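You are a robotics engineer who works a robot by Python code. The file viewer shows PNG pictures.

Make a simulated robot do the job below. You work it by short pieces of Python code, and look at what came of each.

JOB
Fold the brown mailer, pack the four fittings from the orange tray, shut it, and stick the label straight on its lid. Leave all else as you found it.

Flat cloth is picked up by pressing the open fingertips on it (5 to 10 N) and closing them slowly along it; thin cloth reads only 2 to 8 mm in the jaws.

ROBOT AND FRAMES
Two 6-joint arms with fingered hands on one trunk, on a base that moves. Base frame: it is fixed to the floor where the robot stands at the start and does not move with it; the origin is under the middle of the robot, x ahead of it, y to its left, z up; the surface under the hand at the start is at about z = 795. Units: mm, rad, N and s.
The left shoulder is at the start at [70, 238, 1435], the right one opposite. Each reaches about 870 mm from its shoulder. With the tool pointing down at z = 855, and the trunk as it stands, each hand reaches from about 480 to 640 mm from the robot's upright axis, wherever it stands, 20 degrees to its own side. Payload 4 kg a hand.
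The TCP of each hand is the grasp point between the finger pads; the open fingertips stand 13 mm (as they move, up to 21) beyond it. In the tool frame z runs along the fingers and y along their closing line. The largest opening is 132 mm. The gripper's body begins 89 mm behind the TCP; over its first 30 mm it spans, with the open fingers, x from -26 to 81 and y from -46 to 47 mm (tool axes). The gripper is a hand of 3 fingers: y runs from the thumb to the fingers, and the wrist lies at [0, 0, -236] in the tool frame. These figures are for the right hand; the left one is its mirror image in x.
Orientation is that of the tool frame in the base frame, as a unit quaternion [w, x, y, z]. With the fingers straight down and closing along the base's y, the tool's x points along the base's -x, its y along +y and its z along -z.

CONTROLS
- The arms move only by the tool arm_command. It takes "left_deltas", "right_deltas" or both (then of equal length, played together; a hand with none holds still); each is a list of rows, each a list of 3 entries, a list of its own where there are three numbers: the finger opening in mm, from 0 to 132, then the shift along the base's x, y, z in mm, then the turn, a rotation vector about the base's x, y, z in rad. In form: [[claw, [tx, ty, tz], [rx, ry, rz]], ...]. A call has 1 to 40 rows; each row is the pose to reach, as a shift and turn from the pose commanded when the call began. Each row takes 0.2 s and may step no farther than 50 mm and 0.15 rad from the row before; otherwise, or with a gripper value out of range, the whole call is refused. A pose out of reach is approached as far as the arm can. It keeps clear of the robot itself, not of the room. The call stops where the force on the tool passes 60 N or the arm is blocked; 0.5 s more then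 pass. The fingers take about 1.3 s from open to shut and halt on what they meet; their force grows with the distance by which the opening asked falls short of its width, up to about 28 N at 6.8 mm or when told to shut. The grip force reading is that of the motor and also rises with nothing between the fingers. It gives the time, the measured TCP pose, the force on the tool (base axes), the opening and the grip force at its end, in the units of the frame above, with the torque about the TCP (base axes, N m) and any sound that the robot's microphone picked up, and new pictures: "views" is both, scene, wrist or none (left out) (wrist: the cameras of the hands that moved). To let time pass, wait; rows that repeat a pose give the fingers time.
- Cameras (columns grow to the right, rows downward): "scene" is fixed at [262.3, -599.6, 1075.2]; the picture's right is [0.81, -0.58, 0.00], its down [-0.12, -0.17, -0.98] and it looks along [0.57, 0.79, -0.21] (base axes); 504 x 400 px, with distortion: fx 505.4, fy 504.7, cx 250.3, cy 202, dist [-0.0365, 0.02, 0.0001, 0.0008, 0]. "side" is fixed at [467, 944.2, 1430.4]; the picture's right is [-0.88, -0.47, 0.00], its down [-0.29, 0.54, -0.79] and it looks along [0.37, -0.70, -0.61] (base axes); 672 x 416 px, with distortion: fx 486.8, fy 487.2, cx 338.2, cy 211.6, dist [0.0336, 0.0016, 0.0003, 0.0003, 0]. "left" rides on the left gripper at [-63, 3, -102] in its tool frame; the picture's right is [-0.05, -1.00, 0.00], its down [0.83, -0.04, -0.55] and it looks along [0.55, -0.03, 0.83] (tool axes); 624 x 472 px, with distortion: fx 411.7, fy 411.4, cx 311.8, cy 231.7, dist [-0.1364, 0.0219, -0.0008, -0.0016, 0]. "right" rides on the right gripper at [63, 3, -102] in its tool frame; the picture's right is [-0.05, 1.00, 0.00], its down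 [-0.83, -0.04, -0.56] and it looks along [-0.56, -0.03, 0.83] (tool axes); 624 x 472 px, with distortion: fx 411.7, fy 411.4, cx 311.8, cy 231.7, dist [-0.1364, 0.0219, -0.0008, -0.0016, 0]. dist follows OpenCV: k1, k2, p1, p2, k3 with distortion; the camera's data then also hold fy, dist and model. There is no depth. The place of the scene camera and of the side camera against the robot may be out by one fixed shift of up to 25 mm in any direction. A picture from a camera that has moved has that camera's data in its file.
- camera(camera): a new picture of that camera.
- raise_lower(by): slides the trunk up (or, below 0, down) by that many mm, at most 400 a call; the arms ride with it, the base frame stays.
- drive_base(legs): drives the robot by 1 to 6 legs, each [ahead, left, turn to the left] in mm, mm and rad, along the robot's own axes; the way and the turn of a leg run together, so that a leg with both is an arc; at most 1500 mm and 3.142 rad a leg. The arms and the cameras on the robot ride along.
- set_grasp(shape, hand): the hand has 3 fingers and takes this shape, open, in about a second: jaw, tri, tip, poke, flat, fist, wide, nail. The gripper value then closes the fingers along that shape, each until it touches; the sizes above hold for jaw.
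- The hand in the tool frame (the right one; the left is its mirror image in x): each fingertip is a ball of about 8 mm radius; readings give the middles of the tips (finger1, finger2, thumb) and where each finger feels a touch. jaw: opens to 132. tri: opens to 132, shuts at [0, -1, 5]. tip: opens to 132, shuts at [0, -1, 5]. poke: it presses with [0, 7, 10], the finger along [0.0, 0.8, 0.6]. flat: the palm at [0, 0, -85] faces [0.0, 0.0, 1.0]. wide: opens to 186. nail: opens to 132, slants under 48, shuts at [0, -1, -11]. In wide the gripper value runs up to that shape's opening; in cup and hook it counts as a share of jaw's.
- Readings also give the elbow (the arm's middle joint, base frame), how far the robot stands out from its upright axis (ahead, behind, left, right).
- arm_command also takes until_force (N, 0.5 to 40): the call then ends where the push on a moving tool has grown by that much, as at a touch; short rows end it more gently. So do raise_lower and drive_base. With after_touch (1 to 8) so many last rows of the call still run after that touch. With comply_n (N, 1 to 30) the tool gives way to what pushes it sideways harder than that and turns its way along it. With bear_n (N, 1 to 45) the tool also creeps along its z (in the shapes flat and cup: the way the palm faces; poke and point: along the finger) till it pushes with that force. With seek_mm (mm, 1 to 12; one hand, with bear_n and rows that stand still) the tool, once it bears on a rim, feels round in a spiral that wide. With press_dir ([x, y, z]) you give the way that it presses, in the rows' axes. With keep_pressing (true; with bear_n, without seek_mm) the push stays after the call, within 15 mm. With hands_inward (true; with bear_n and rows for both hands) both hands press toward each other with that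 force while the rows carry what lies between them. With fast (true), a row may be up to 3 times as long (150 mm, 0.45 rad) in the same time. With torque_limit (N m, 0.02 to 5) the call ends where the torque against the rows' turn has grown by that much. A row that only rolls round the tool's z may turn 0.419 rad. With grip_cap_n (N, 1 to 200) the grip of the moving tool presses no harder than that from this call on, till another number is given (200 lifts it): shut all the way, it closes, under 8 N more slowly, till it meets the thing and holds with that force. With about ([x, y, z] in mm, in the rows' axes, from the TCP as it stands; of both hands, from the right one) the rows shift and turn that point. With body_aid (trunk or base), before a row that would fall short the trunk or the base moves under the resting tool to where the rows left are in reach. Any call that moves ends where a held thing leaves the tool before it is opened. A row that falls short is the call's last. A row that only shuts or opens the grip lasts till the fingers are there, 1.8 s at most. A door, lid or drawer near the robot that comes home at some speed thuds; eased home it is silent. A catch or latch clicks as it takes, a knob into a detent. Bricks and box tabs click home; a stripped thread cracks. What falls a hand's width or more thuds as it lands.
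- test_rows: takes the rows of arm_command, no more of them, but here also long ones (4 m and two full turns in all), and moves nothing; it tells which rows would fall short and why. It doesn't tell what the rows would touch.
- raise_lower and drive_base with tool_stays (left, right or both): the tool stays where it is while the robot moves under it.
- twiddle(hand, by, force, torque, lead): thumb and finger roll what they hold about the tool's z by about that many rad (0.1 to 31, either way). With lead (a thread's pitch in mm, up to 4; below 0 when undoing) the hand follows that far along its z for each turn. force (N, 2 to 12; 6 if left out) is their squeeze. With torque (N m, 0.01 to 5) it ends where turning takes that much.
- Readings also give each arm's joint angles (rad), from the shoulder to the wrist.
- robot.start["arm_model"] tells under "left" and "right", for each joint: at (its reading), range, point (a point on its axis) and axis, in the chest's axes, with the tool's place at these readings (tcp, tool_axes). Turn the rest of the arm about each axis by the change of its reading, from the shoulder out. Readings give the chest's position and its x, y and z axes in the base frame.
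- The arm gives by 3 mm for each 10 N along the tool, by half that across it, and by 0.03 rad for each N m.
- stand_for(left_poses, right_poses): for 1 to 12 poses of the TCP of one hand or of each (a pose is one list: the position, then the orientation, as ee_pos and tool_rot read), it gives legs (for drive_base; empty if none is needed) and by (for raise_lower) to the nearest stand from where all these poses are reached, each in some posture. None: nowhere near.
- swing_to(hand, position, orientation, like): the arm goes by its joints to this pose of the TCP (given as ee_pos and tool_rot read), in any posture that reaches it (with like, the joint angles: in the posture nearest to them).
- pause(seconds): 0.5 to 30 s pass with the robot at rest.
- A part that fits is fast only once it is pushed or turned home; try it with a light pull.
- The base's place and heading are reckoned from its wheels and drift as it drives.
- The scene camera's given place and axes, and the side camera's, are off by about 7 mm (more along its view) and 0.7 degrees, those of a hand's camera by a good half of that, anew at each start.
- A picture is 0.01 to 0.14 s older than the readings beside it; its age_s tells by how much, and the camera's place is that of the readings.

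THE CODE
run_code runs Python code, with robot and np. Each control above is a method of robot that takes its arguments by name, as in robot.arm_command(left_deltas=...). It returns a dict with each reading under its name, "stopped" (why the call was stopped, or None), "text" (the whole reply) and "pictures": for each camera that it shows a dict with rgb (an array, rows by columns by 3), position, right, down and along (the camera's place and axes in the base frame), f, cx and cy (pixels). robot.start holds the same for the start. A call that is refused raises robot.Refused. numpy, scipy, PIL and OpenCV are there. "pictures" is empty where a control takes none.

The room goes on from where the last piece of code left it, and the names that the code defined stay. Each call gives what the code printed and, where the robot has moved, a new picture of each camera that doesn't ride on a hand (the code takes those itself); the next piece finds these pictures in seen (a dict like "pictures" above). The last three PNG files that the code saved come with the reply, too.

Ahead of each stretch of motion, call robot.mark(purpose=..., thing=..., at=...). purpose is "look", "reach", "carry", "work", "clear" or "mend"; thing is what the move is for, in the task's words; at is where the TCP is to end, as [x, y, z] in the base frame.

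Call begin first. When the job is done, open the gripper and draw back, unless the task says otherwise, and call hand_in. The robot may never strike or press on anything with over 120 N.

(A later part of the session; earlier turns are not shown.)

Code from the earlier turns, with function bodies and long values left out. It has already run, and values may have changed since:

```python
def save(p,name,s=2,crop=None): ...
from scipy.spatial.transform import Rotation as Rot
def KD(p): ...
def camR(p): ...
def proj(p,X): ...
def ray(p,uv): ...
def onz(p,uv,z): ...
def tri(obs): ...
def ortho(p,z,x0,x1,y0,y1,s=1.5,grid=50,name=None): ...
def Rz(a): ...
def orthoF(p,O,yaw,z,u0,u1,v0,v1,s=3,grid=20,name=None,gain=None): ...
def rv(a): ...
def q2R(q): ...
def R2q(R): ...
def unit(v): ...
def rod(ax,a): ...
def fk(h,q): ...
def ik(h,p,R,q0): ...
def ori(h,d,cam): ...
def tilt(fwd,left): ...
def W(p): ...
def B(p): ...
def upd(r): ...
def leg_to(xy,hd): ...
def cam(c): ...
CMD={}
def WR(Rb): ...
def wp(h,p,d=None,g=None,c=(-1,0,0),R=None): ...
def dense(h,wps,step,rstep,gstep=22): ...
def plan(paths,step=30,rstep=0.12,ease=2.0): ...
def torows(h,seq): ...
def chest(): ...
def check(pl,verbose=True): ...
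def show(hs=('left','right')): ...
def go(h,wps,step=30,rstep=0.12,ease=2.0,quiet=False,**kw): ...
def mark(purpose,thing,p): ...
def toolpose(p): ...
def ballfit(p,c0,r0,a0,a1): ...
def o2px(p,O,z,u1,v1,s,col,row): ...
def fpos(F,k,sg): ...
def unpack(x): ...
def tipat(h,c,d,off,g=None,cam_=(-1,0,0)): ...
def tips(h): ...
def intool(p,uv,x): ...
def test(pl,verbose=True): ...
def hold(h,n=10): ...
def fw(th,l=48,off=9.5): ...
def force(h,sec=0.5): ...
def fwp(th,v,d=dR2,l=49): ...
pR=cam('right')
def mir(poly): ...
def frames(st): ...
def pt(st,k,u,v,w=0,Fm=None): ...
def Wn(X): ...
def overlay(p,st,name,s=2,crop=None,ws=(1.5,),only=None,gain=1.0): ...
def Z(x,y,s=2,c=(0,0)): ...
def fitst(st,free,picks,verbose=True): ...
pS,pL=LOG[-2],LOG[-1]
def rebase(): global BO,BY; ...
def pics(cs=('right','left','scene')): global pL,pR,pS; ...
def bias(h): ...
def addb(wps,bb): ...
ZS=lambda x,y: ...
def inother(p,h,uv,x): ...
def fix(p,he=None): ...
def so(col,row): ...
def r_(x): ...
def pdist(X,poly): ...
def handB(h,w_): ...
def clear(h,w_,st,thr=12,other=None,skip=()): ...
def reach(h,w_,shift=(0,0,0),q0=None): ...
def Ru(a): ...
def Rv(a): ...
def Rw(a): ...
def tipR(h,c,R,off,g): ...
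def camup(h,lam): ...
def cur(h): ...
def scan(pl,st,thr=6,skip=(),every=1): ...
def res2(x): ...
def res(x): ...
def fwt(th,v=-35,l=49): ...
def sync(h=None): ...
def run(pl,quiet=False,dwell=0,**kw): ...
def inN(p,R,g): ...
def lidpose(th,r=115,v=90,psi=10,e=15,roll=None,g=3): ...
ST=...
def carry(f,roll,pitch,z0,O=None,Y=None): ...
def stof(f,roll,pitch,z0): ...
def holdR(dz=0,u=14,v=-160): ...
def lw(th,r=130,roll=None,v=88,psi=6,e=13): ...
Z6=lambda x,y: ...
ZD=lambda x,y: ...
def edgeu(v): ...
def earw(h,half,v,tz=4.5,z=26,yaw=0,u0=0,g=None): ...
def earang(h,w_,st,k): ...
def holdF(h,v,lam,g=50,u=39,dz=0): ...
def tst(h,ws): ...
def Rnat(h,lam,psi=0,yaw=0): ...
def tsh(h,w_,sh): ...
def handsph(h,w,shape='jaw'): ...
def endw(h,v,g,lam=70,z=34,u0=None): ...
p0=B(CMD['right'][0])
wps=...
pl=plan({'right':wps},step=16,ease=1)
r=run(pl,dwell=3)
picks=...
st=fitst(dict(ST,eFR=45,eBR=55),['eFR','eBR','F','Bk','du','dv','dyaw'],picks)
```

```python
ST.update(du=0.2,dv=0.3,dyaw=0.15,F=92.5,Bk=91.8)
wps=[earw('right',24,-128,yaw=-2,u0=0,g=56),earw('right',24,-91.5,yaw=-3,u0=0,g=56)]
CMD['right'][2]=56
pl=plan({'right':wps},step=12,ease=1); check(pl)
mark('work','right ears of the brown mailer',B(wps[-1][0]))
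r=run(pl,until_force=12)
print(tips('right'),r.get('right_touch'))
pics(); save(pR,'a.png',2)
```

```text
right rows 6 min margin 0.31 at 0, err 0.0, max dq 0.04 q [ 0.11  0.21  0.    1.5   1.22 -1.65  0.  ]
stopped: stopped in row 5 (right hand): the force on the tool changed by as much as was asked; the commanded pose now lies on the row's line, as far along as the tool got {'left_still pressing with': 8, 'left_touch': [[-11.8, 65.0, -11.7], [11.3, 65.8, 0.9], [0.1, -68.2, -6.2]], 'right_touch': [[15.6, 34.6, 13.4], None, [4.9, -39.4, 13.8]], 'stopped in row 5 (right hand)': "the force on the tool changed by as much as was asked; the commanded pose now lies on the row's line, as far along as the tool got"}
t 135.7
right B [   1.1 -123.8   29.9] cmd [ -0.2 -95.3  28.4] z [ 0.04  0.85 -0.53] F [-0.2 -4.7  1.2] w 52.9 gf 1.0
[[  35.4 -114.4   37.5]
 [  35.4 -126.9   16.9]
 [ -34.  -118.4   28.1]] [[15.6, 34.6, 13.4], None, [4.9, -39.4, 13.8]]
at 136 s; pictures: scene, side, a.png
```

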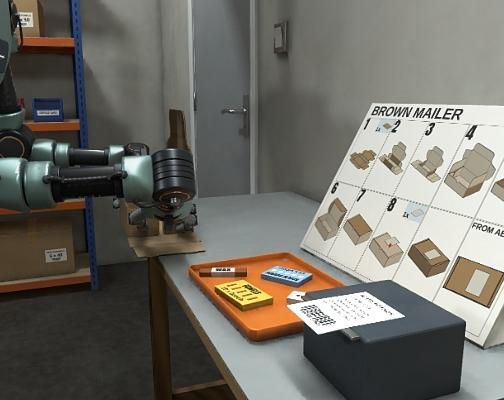

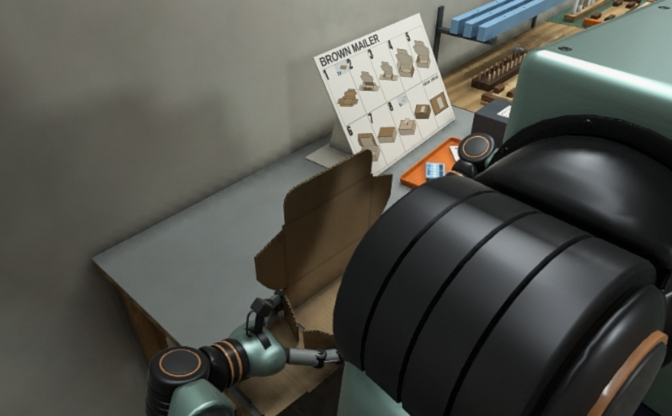

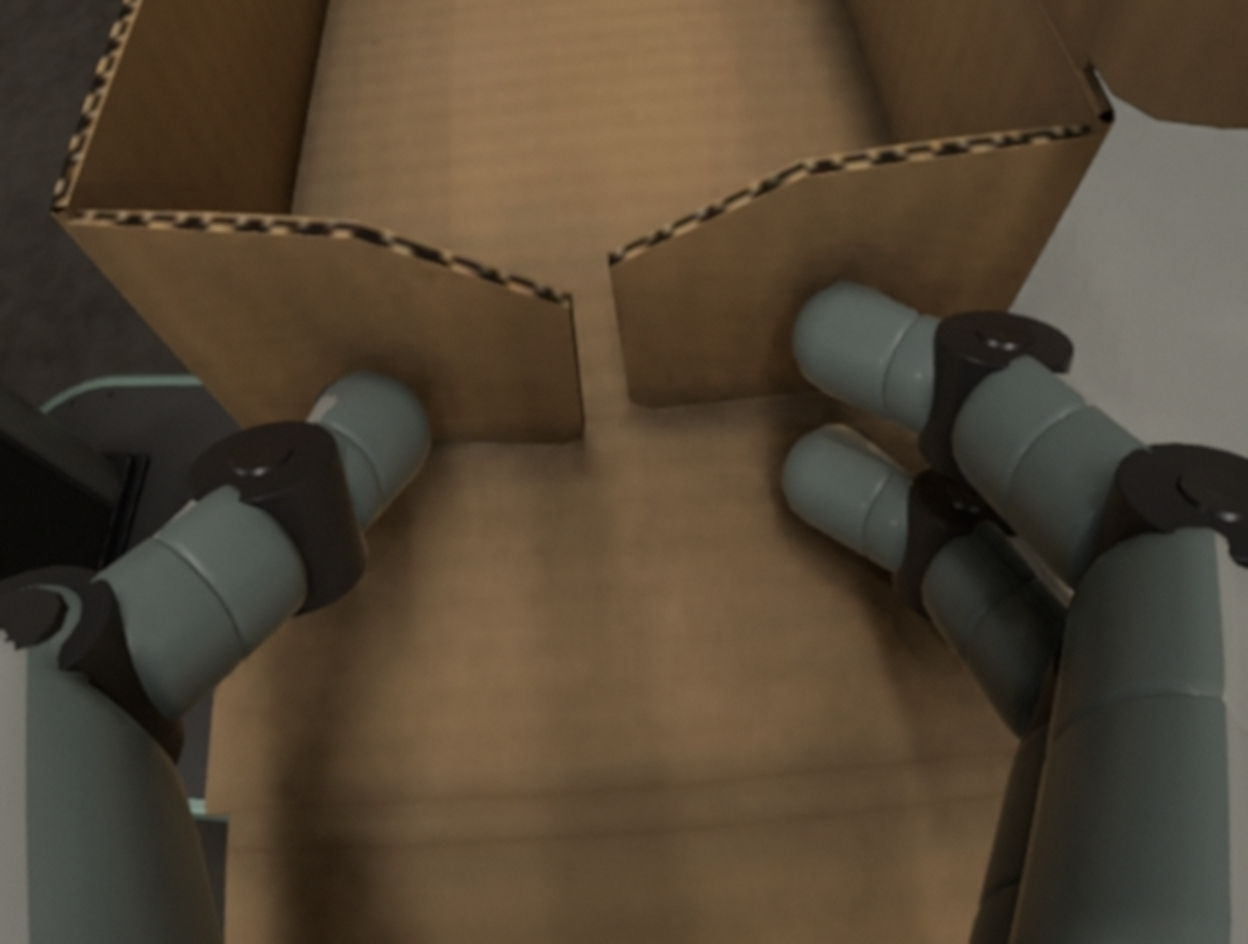

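```python
picks=[(pR,'eFR',(-73,-167.3,-1.5),Z(584,436)),(pR,'eFR',(-111.4,-167.3,-1.5),Z(569,305)),(pR,'eFR',(-124.5,-141,-1.5),Z(352,238)),(pR,'eBR',(111.4,-167.3,-1.5),Z(611,266)),(pR,'eBR',(124.5,-141,-1.5),Z(806,174)),(pR,'eBR',(73,-167.3,-1.5),Z(631,400)),
(pR,'F',(-128.8,-105.5,-1.5),Z(52,208)),(pR,'Bk',(128.8,-105.5,-1.5),Z(1116,117)),(pR,'oR',(-67.7,-172.2,1.5),Z(204,817)),(pR,'oR',((-60,-172.2,1.5),(60,-172.2,1.5)),Z(800,772)),(pR,'tR',((-60,-178.8,1.5),(60,-178.8,1.5)),Z(800,812))]
st=fitst(dict(ST,eFR=85,eBR=90),['eFR','eBR','F','Bk','du','dv','dyaw'],picks)
overlay(pR,st,'a.png',2,ws=(-1.5,)); overlay(pL,st,'b.png',2,ws=(1.5,)); show()
```

```text
{'eFR': 84.5, 'eBR': 89.1, 'F': 93.2, 'Bk': 91.8, 'du': 1.3, 'dv': 2.8, 'dyaw': -0.1} res [-1.9 -1.5  0.1  0.2 -0.9  0.8 -0.2 -0.5  4.1  0.7 -0.1 -0.1  4.7  2.1
 -4.2  0.8  1.8 -6.2  1.3 -1.1]
left B [ 1.7 99.9 30.9] cmd [ 1.8 97.9 29.6] z [ 0.01 -0.94 -0.34] F [-0.6  6.   6.1] w 125.0 gf 11.6
right B [   1.1 -123.8   29.9] cmd [   1.2 -122.5   29.3] z [ 0.04  0.85 -0.53] F [-0.2 -4.7  1.2] w 52.9 gf 1.0
at 136 s; pictures: a.png, b.png
```

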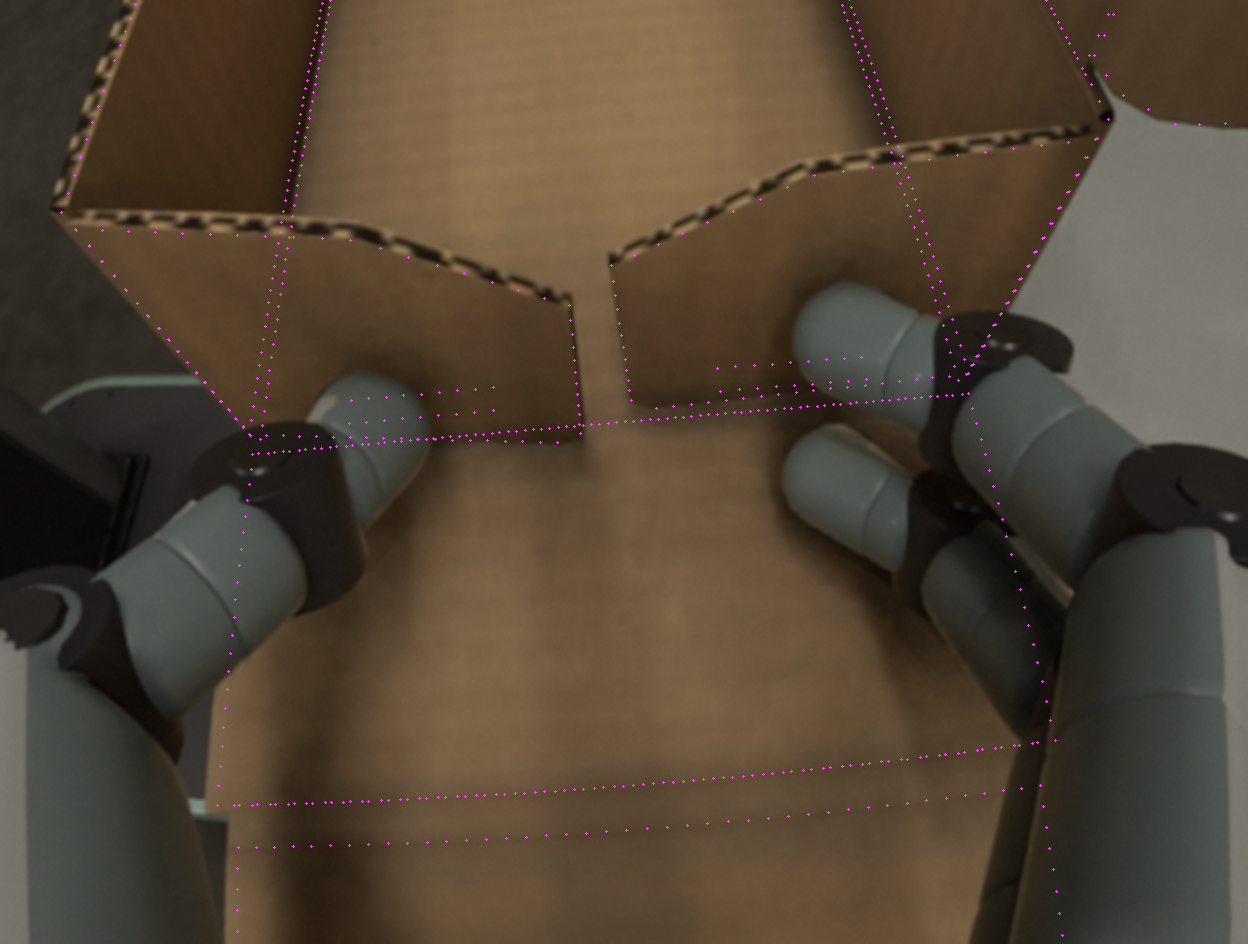

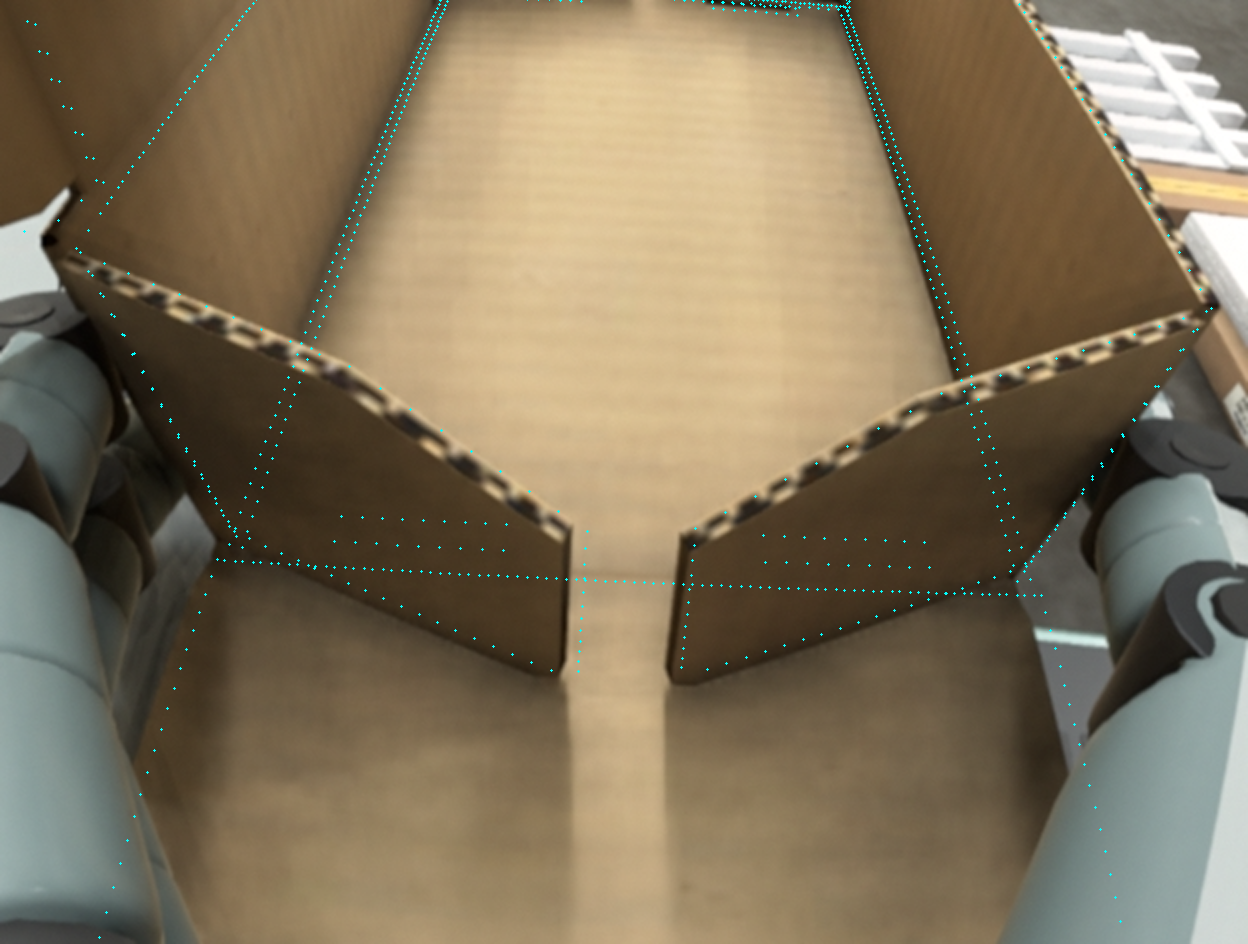

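```python
ST.update(du=1.3,dv=2.6,dyaw=0.0,F=93,Bk=91.8)
wps=[earw('right',24,-114,yaw=-3,u0=1.3,g=56,z=31),earw('right',24,-103,yaw=-3,u0=1.3,g=56,z=33),earw('right',24,-89,yaw=-3,u0=1.3,g=56,z=33)]
print([earang('right',wps[-1],ST,k) for k in('eBR','eFR')],clear('right',wps[-1],ST,10))
pl=plan({'right':wps},step=8,ease=0.5); check(pl)
mark('work','right ears of the brown mailer',B(wps[-1][0]))
r=run(pl,until_force=15)
print(tips('right'),r.get('right_touch'))
pics(); save(pR,'a.png',2)
```

```text
[(np.float64(138.0), 'f1_0tip', 33, 43), (np.float64(137.0), 'th_0tip', 31, 33)] {'Bk': (8, 'f1_1'), 'eBR': (7, 'f2_2'), 'eFR': (5, 'th_2'), 'wR': (8, 'f1_2')}
right rows 5 min margin 0.35 at 4, err 0.0, max dq 0.02 q [ 0.12  0.2   0.    1.52  1.22 -1.66  0.03]
stopped: None {'left_still pressing with': 8, 'left_touch': [[-11.9, 65.2, -11.0], [12.4, 65.8, 0.6], [-0.4, -68.4, -5.9]], 'right_touch': [[15.0, 54.1, -6.9], None, [5.3, -38.2, 14.4]]}
t 137.4
right B [  1.  -92.7  35.3] cmd [  1.1 -92.8  35.4] z [ 0.05  0.85 -0.53] F [-0.3 -2.5  0.5] w 53.6 gf 0.9
[[ 35.3 -83.8  43.3]
 [ 36.  -97.   22.6]
 [-34.  -87.   33.2]] [[15.0, 54.1, -6.9], None, [5.3, -38.2, 14.4]]
at 137 s; pictures: scene, side, a.png
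```

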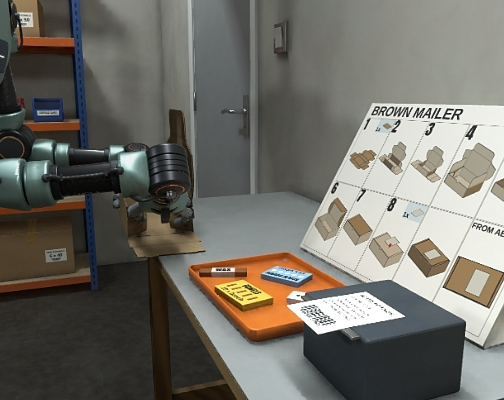

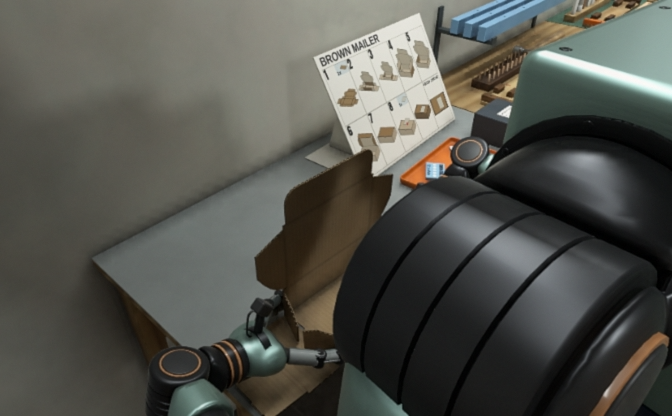

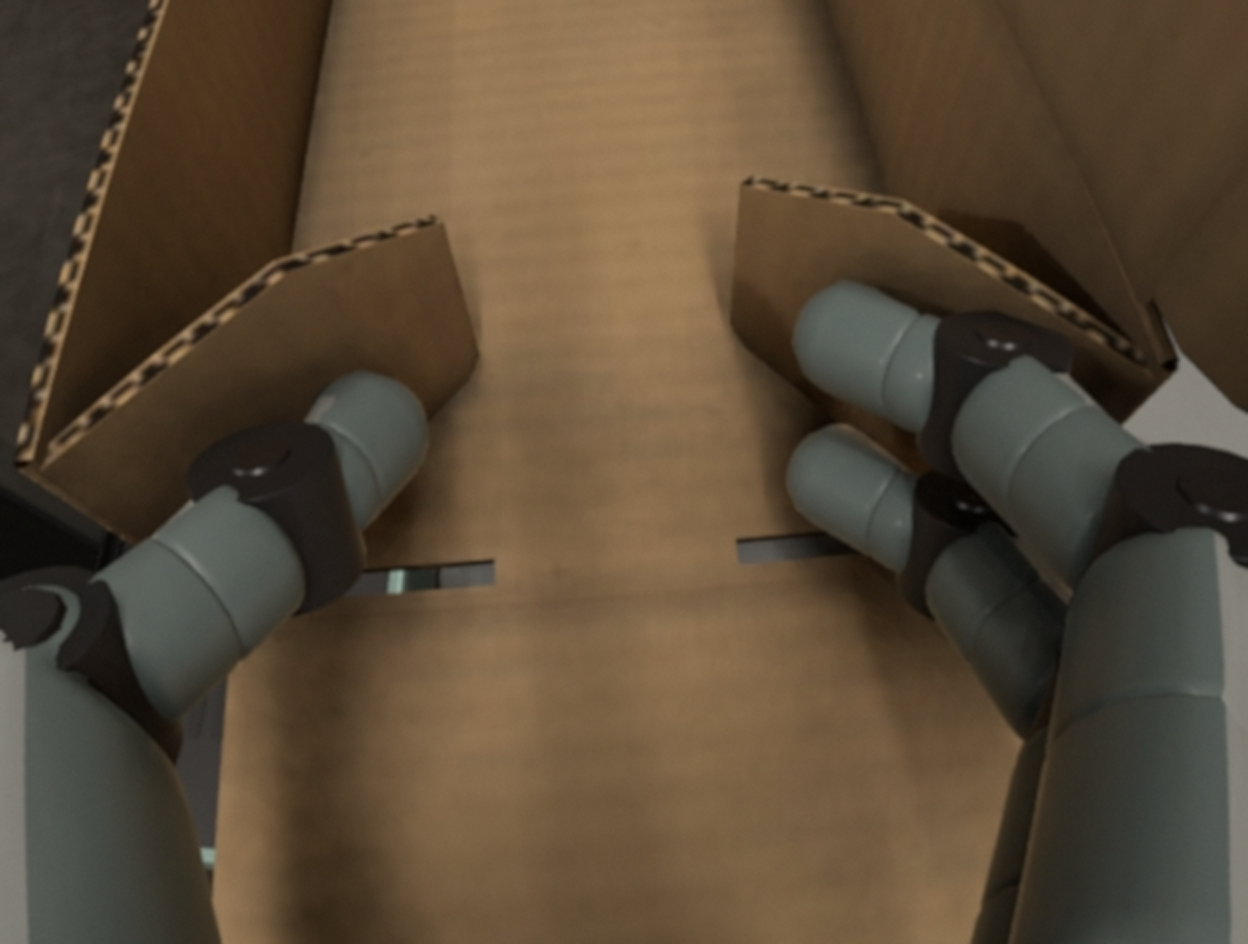

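```python
def Rside(h,lam,psi):
    sg=-1 if h=='right' else 1
    y=np.array([0,-sg,0.]); z=np.array([0,0,-1.]); R0=np.array([np.cross(y,z),y,z]).T
    return Rw(ST['dyaw'])@Ru(-sg*lam)@Rv(-psi)@R0
def sidep(h,dig,sz,u,lam,psi,g):
    sg=-1 if h=='right' else 1
    off=(0,-(g/2+9.3),3.7) if dig=='t' else (-sg*12,g/2+8.3,4.7)
    c=Rw(ST['dyaw'])@np.array([u-(12 if dig=='f' else 0),sg*sz[0],sz[1]])+[ST['du'],ST['dv'],0]
    return tipR(h,c,Rside(h,lam,psi),off,g)
def onwall(th,be,r,off):
    "(s,z) of a ball on the outer face of the inner wall; r from the first top crease"
    d=lambda a:np.array([np.cos(np.radians(a)),np.sin(np.radians(a))]); n=lambda a:np.array([np.sin(np.radians(a)),-np.cos(np.radians(a))])
    b1=min(be,90); H2=np.array([109,1.5])+63.2*d(th)+6.6*d(th+b1)
    return H2+(r-6.6)*d(th+be)+off*n(th+be)
def sst(h,th,be,**kw):
    k='R' if h=='right' else 'L'; s=dict(ST); s.update({'o'+k:th,'t'+k:min(be,90),'i'+k:be-min(be,90),'eF'+k:90,'eB'+k:90}); s.update(kw); return s
def sidekeys(h,u0=-48,la=0):
    K=[]
    for th,r,u,lam,psi in [(-3.5,50,u0,78,35),(0,50,u0,78,35),(15,50,u0,72,33),(30,50,u0+5,64,29),(45,50,u0+14,57,25),(60,49,-25,50,21),(75,48,-17,44,18),(90,48,-10,39,15)]:
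        K.append(('t',th,0,r,u,lam,psi,22))
    for be,r,lam in [(20,48,37),(40,47,35),(60,45,34),(63,30,31),(60,22,28)]: K.append(('t',90,be,r,-7,lam+la,14,22))
    for be,r,lam,g in [(60,55,26,30),(66,51,25,45),(78,49,24,47),(90,47,23,45.5),(112,45,22,43),(135,43,21,36),(160,43,19,24),(180,42,17,11)]: K.append(('f',90,be,r,-5,lam+la,12 if be<100 else 8,g))
    return [(sidep(h,d,onwall(th,be,r,10.5 if d=='t' else 9.5),u,lam,psi,g),sst(h,max(th,0),be),(d,th,be)) for d,th,be,r,u,lam,psi,g in K]
KR=sidekeys('right'); q=None
for w_,s_,nm in KR:
    q,e,m=reach('right',w_,q0=q); T_=B(w_[0]+w_[1]@[0,-(w_[2]/2+9.3),3.7])
    print(nm,'thumb',T_.round(),q,e,tst('right',[w_])[:40],clear('right',w_,s_,6,cur('left')))
```

```text
('t', -3.5, 0) thumb [ -47. -219.  -16.] [-0.29, 0.53, 0.0, 1.39, 2.15, -1.12, -2.11] 0 ok {}
('t', 0, 0) thumb [ -47. -220.   -9.] [-0.3, 0.54, 0.0, 1.42, 2.16, -1.11, -2.09] 0 ok {'iR': (-1, 'th_0tip')}
('t', 15, 0) thumb [ -47. -218.   21.] [-0.37, 0.64, 0.0, 1.62, 2.09, -1.0, -1.97] 0 ok {'iR': (-1, 'th_0tip')}
('t', 30, 0) thumb [ -42. -210.   49.] [-0.37, 0.73, 0.0, 1.8, 1.91, -0.94, -1.76] 0 ok {'iR': (-1, 'th_0tip')}
('t', 45, 0) thumb [ -33. -194.   74.] [-0.31, 0.74, 0.0, 1.94, 1.66, -1.0, -1.51] 0 ok {'iR': (-1, 'th_0tip')}
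('t', 60, 0) thumb [ -24. -172.   93.] [-0.19, 0.63, 0.0, 2.04, 1.39, -1.21, -1.3] 0 ok {'iR': (-1, 'th_0tip')}
('t', 75, 0) thumb [ -16. -145.  106.] [-0.08, 0.43, 0.0, 2.1, 1.14, -1.48, -1.2] 0 ok {'iR': (-1, 'th_0tip')}
('t', 90, 0) thumb [  -9. -117.  113.] [0.02, 0.19, 0.0, 2.12, 0.88, -1.74, -1.22] 0 ok {'iR': (-1, 'th_0tip')}
('t', 90, 20) thumb [  -6. -100.  113.] [0.04, 0.06, 0.0, 2.12, 0.74, -1.84, -1.26] 0 ok {'iR': (-1, 'th_0tip')}
('t', 90, 40) thumb [ -6. -84. 107.] [0.03, -0.07, 0.0, 2.13, 0.58, -1.89, -1.34] 0 ok {'iR': (-1, 'th_0tip')}
('t', 90, 60) thumb [ -6. -73.  96.] [0.01, -0.15, 0.0, 2.11, 0.48, -1.88, -1.41] 0 ok {'iR': (-1, 'th_0tip')}
('t', 90, 63) thumb [ -6. -84.  88.] [0.01, -0.14, 0.0, 2.11, 0.43, -1.88, -1.44] 0 ok {'iR': (-1, 'th_0tip')}
('t', 90, 60) thumb [ -6. -93.  85.] [0.01, -0.16, 0.0, 2.11, 0.36, -1.9, -1.47] 0 ok {'iR': (-4, 'f1_0tip')}
('f', 90, 60) thumb [  -4. -108.   83.] [0.05, -0.13, 0.0, 2.09, 0.36, -1.94, -1.47] 0 ok {'tR': (5, 'th_0tip'), 'iR': (0, 'f1_0tip')}
('f', 90, 66) thumb [  -4. -122.   71.] [0.04, -0.11, 0.0, 2.07, 0.36, -1.92, -1.48] 0 ok {'oR': (5, 'th_0tip'), 'tR': (5, 'th_0tip'), 'iR': (0, 'f1_0tip')}
('f', 90, 78) thumb [  -4. -121.   61.] [0.02, -0.14, 0.0, 2.06, 0.31, -1.89, -1.51] 0 ok {'oR': (3, 'th_0tip'), 'tR': (5, 'th_0tip'), 'iR': (0, 'f1_0tip')}
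('f', 90, 90) thumb [  -4. -119.   53.] [0.01, -0.17, 0.0, 2.04, 0.26, -1.87, -1.54] 0 ok {'eFR': (6, 'th_0tip'), 'oR': (1, 'th_0tip'), 'iR': (0, 'f1_0tip')}
('f', 90, 112) thumb [  -4. -118.   39.] [0.05, -0.17, 0.0, 1.96, 0.24, -1.9, -1.56] 0 ok {'eFR': (3, 'th_0tip'), 'oR': (0, 'th_0tip'), 'iR': (0, 'f1_0tip')}
('f', 90, 135) thumb [  -4. -118.   29.] [0.04, -0.16, 0.0, 1.94, 0.22, -1.87, -1.57] 0 ok {'eFR': (4, 'th_0tip'), 'oR': (0, 'th_0tip'), 'iR': (0, 'f1_0tip')}
('f', 90, 160) thumb [  -4. -119.   23.] [0.03, -0.17, 0.0, 1.93, 0.18, -1.85, -1.6] 0 ok {'eFR': (4, 'th_0tip'), 'oR': (1, 'th_0tip'), 'iR': (0, 'f1_0tip')}
('f', 90, 180) thumb [  -4. -118.   23.] [0.03, -0.18, 0.0, 1.93, 0.13, -1.85, -1.62] 0 ok {'eBR': (2, 'f2_0tip'), 'eFR': (3, 'f1_0tip'), 'oR': (0, 'th_0tip'), 'iR': (-1, 'f2_0tip')}
at 137 s; pictures: scene, side
```

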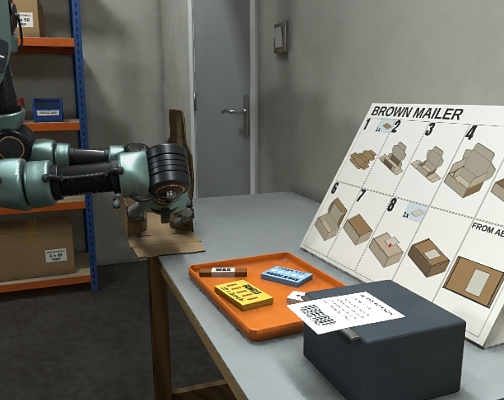

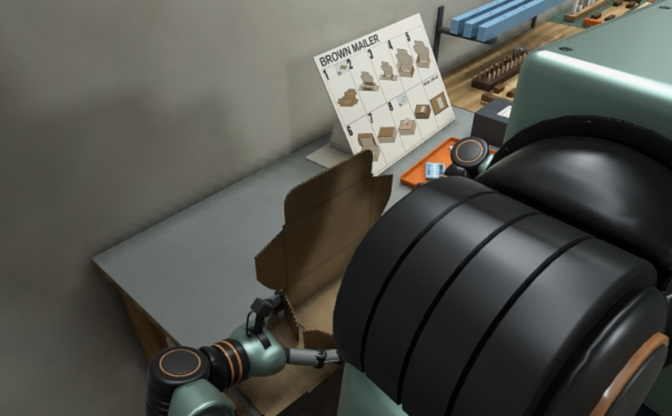

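```python
from scipy.spatial.transform import Slerp
def mixR(Ra,Rb,t): return Slerp([0,1],Rot.from_matrix([Ra,Rb]))(t).as_matrix()
w0=KR[0][0]; zt=w0[1][:,2]; Ra=CMD['right'][1]
wps=[earw('right',24,-120,yaw=-3,u0=1.3,g=56,z=33),earw('right',24,-146,yaw=-2,u0=0,g=56,z=36),
 (W((-14,-185,52)),mixR(Ra,w0[1],0.25),44),(W((-48,-232,56)),mixR(Ra,w0[1],0.62),30),(w0[0]-52*zt+[0,0,20],mixR(Ra,w0[1],0.92),22),(w0[0]-42*zt,w0[1],22)]
pl=plan({'right':wps},step=22,rstep=0.13,ease=1.5); check(pl); print(test(pl))
s_=dict(ST,eFR=75,eBR=75)
for i,w_ in enumerate(pl['right']): print(i,B(w_[0]).round(),round(w_[2]),clear('right',w_,s_,12))
```

```text
right rows 17 min margin 0.33 at 2, err 0.0, max dq 0.23 q [-0.35  0.63  0.    1.38  2.28 -1.15 -2.17]
True
0 [  1. -99.  35.] 56 {'floor': (12, 'f2_0tip'), 'Bk': (9, 'f1_1'), 'eBR': (-10, 'f1_1'), 'eFR': (-9, 'th_0'), 'wR': (11, 'f1_2'), 'oR': (12, 'f2_0tip')}
1 [   1. -120.   35.] 56 {'eBR': (-8, 'f1_0tip'), 'eFR': (-7, 'th_0tip'), 'oR': (12, 'f2_0tip')}
2 [   1. -142.   37.] 56 {}
3 [  -2. -158.   41.] 54 {}
4 [  -6. -169.   46.] 50 {}
5 [ -11. -179.   50.] 46 {}
6 [ -16. -189.   52.] 43 {}
7 [ -22. -199.   54.] 40 {}
8 [ -30. -210.   55.] 37 {}
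9 [ -37. -220.   56.] 34 {}
10 [ -45. -229.   56.] 31 {}
11 [ -54. -238.   55.] 29 {}
12 [ -64. -247.   51.] 27 {}
13 [ -73. -255.   44.] 25 {}
14 [ -78. -259.   35.] 22 {}
15 [ -75. -255.   19.] 22 {}
16 [ -73. -251.   12.] 22 {'iR': (11, 'th_0tip')}
at 137 s; pictures: scene, side
```

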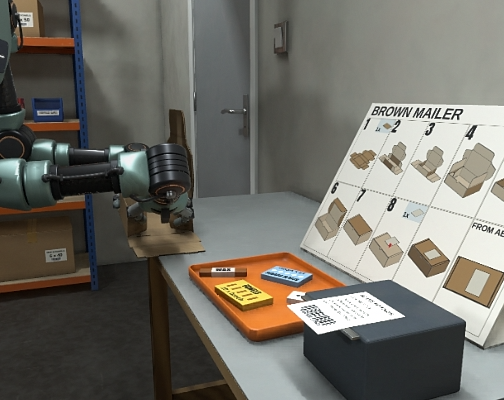

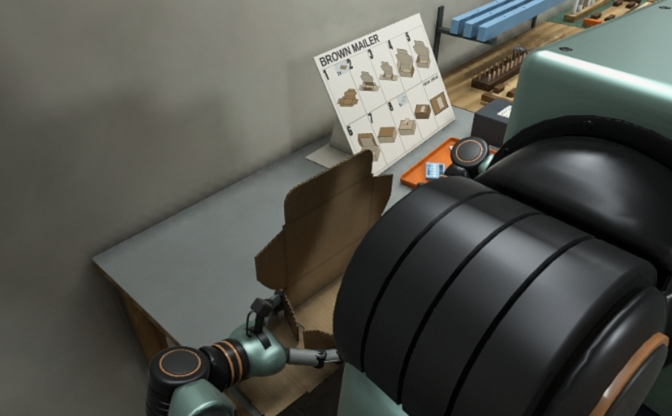

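```python
mark('reach','right side wall of the brown mailer',B(wps[-1][0]))
r=run(pl)
pics(); overlay(pR,ST,'a.png',2,ws=(1.5,),only=['floor','oR','tR','iR','F']); save(pS,'b.png',4,crop=(80,130,280,310))
```

```text
stopped: None {'left_still pressing with': 8, 'left_touch': [[-12.0, 64.7, -11.1], [12.7, 66.3, 0.1], [0.3, -68.6, -5.7]]}
t 141.3
right B [ -72.7 -249.7   12. ] cmd [ -72.9 -251.1   11.7] z [ 0.58  0.8  -0.17] F [ 0.5 -0.3  0.3] w 23.6 gf 0.1
at 141 s; pictures: scene, side, a.png, b.png
```

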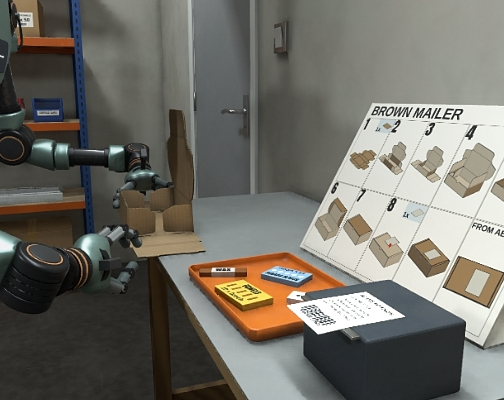

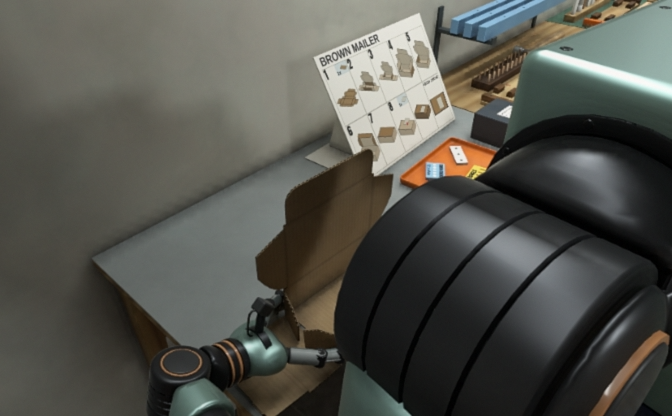

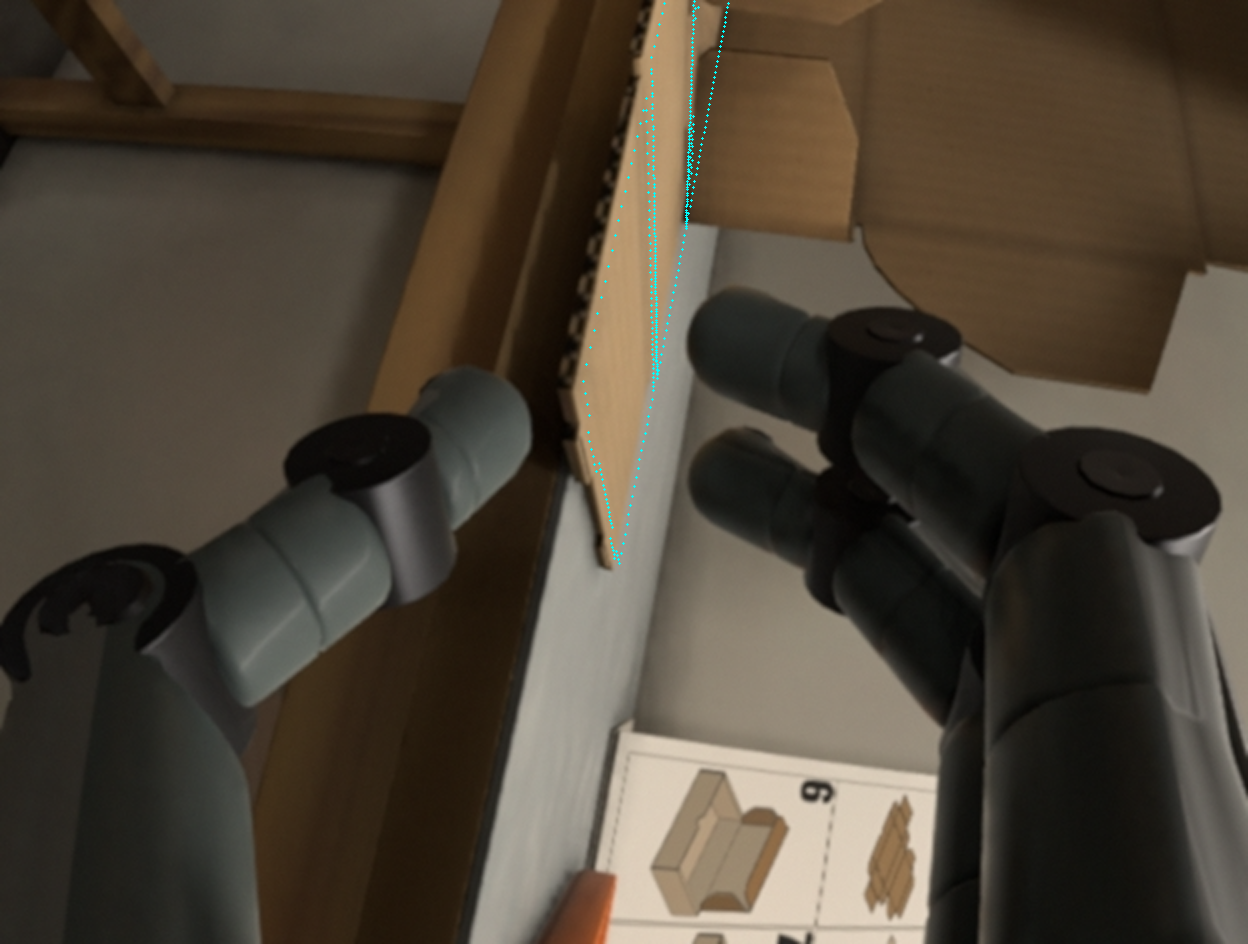

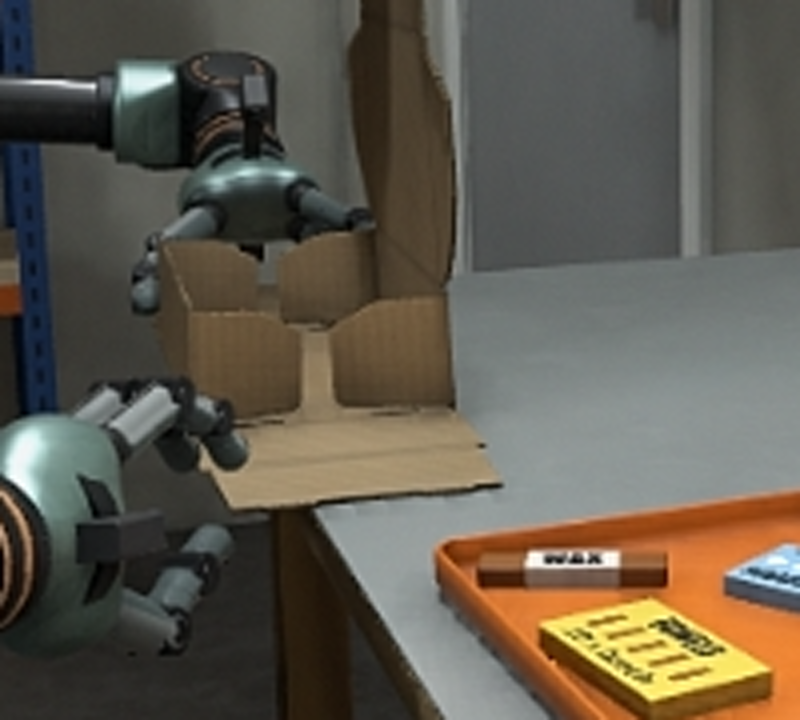

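```python
dzv=np.array([0,0,-2.])
wps=[(KR[0][0][0]+dzv-14*zt,KR[0][0][1],22),(KR[0][0][0]+dzv,KR[0][0][1],22)]+[k[0] for k in KR[1:4]]
pl=plan({'right':wps},step=12,rstep=0.08,ease=1.5); check(pl)
mark('work','right side wall of the brown mailer',B(wps[-1][0]))
r=run(pl); show(['left'])
pics(); s_=sst('right',30,0); overlay(pR,s_,'a.png',2,ws=(1.5,),only=['floor','oR','tR','iR','F']); overlay(pS,s_,'b.png',4,crop=(80,130,280,310),only=['floor','oR','tR','iR','F'])
```

```text
right rows 11 min margin 0.59 at 0, err 0.0, max dq 0.09 q [-0.38  0.73  0.    1.81  1.91 -0.94 -1.76]
stopped: None {'left_still pressing with': 8, 'left_touch': [[-11.8, 65.0, -11.7], [12.4, 65.5, 0.2], [-0.7, -68.1, -5.9]], 'right_touch': [None, None, [1.2, -12.4, 6.7]]}
t 144.7
right B [ -44.8 -204.9   68. ] cmd [ -43.5 -203.7   68.7] z [ 0.49  0.79 -0.38] F [-1.7  0.3 -0.9] w 22.4 gf 0.1
left B [ 1.6 98.6 29.9] cmd [ 1.6 97.4 28.2] z [ 0.01 -0.94 -0.34] F [0.2 2.6 9.4] w 124.7 gf 11.8
at 145 s; pictures: scene, side, a.png, b.png
```

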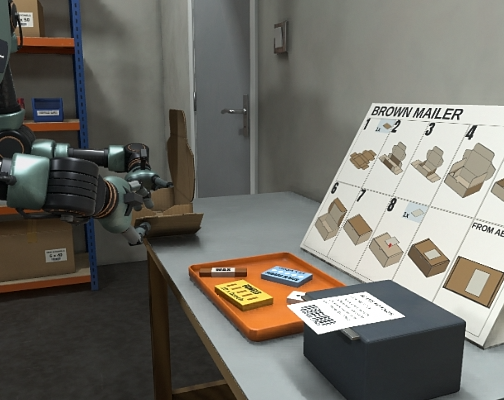

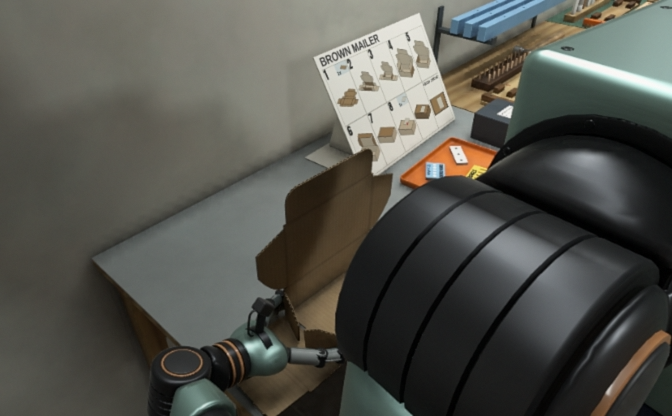

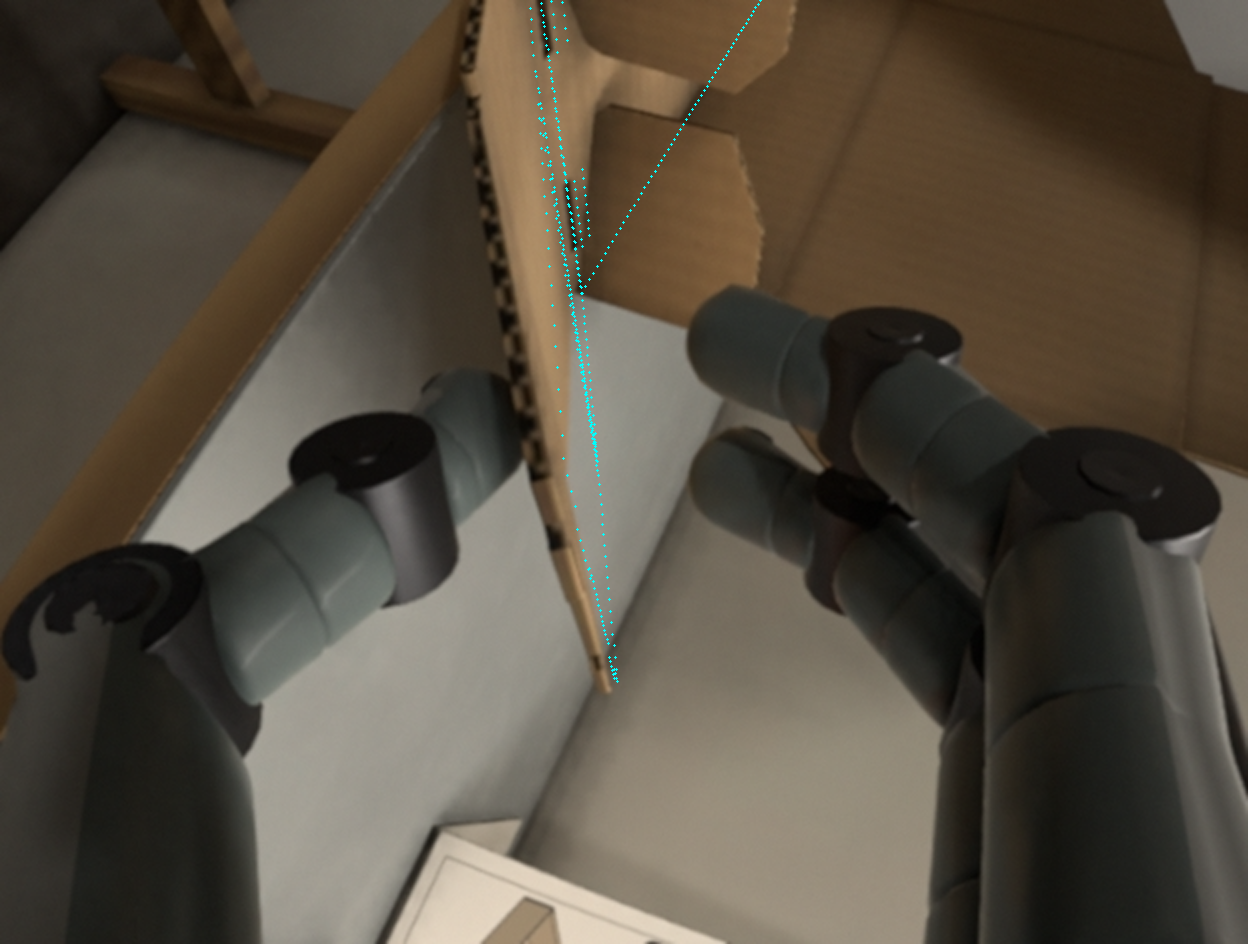

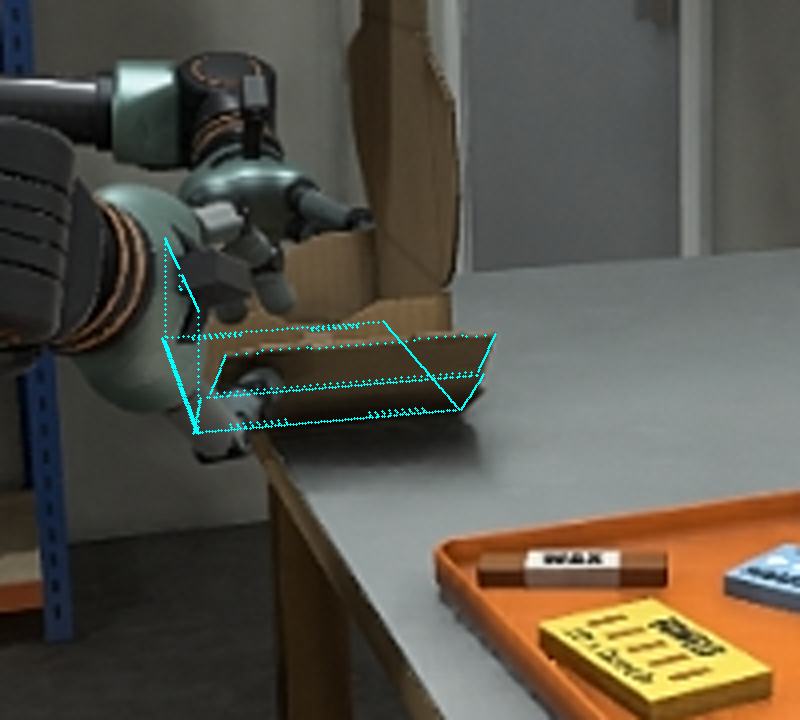

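```python
save(pR,'a.png',4,crop=(200,0,360,200)); save(pS,'b.png',8,crop=(110,190,220,260))
picks=[(pR,'oR',(-67.7,-172.2,1.5),Z(477,66)),(pR,'iR',(-60.6,-239,1.5),Z(551,476)),(pR,'iR',(-60.6,-239,-1.5),Z(533,480)),(pR,'iR',(60.6,-239,1.5),Z(612,690)),(pR,'iR',(-63.6,-178.8,-1.5),Z(467,95)),
(pS,'iR',(60.6,-239,0),(80+496/4-.5,130+333/4-.5)),(pS,'oR',(67.7,-172.2,0),(80+483/4-.5,130+390/4-.5))]
st=fitst(dict(ST,oR=20,tR=10,iR=10),['oR','tR','iR','du','dv'],picks)
overlay(pR,st,'c.png',2,ws=(1.5,),only=['floor','oR','tR','iR','F'])
```

```text
{'oR': 24.5, 'tR': 12.3, 'iR': -0.8, 'du': -0.7, 'dv': -1.9} res [-0.  -0.6  1.1 -0.7 -2.7 -0.1  0.5  1.1  0.2 10.9 -0.6  1.3  0.3  0.6]
at 145 s; pictures: a.png, b.png, c.png
```

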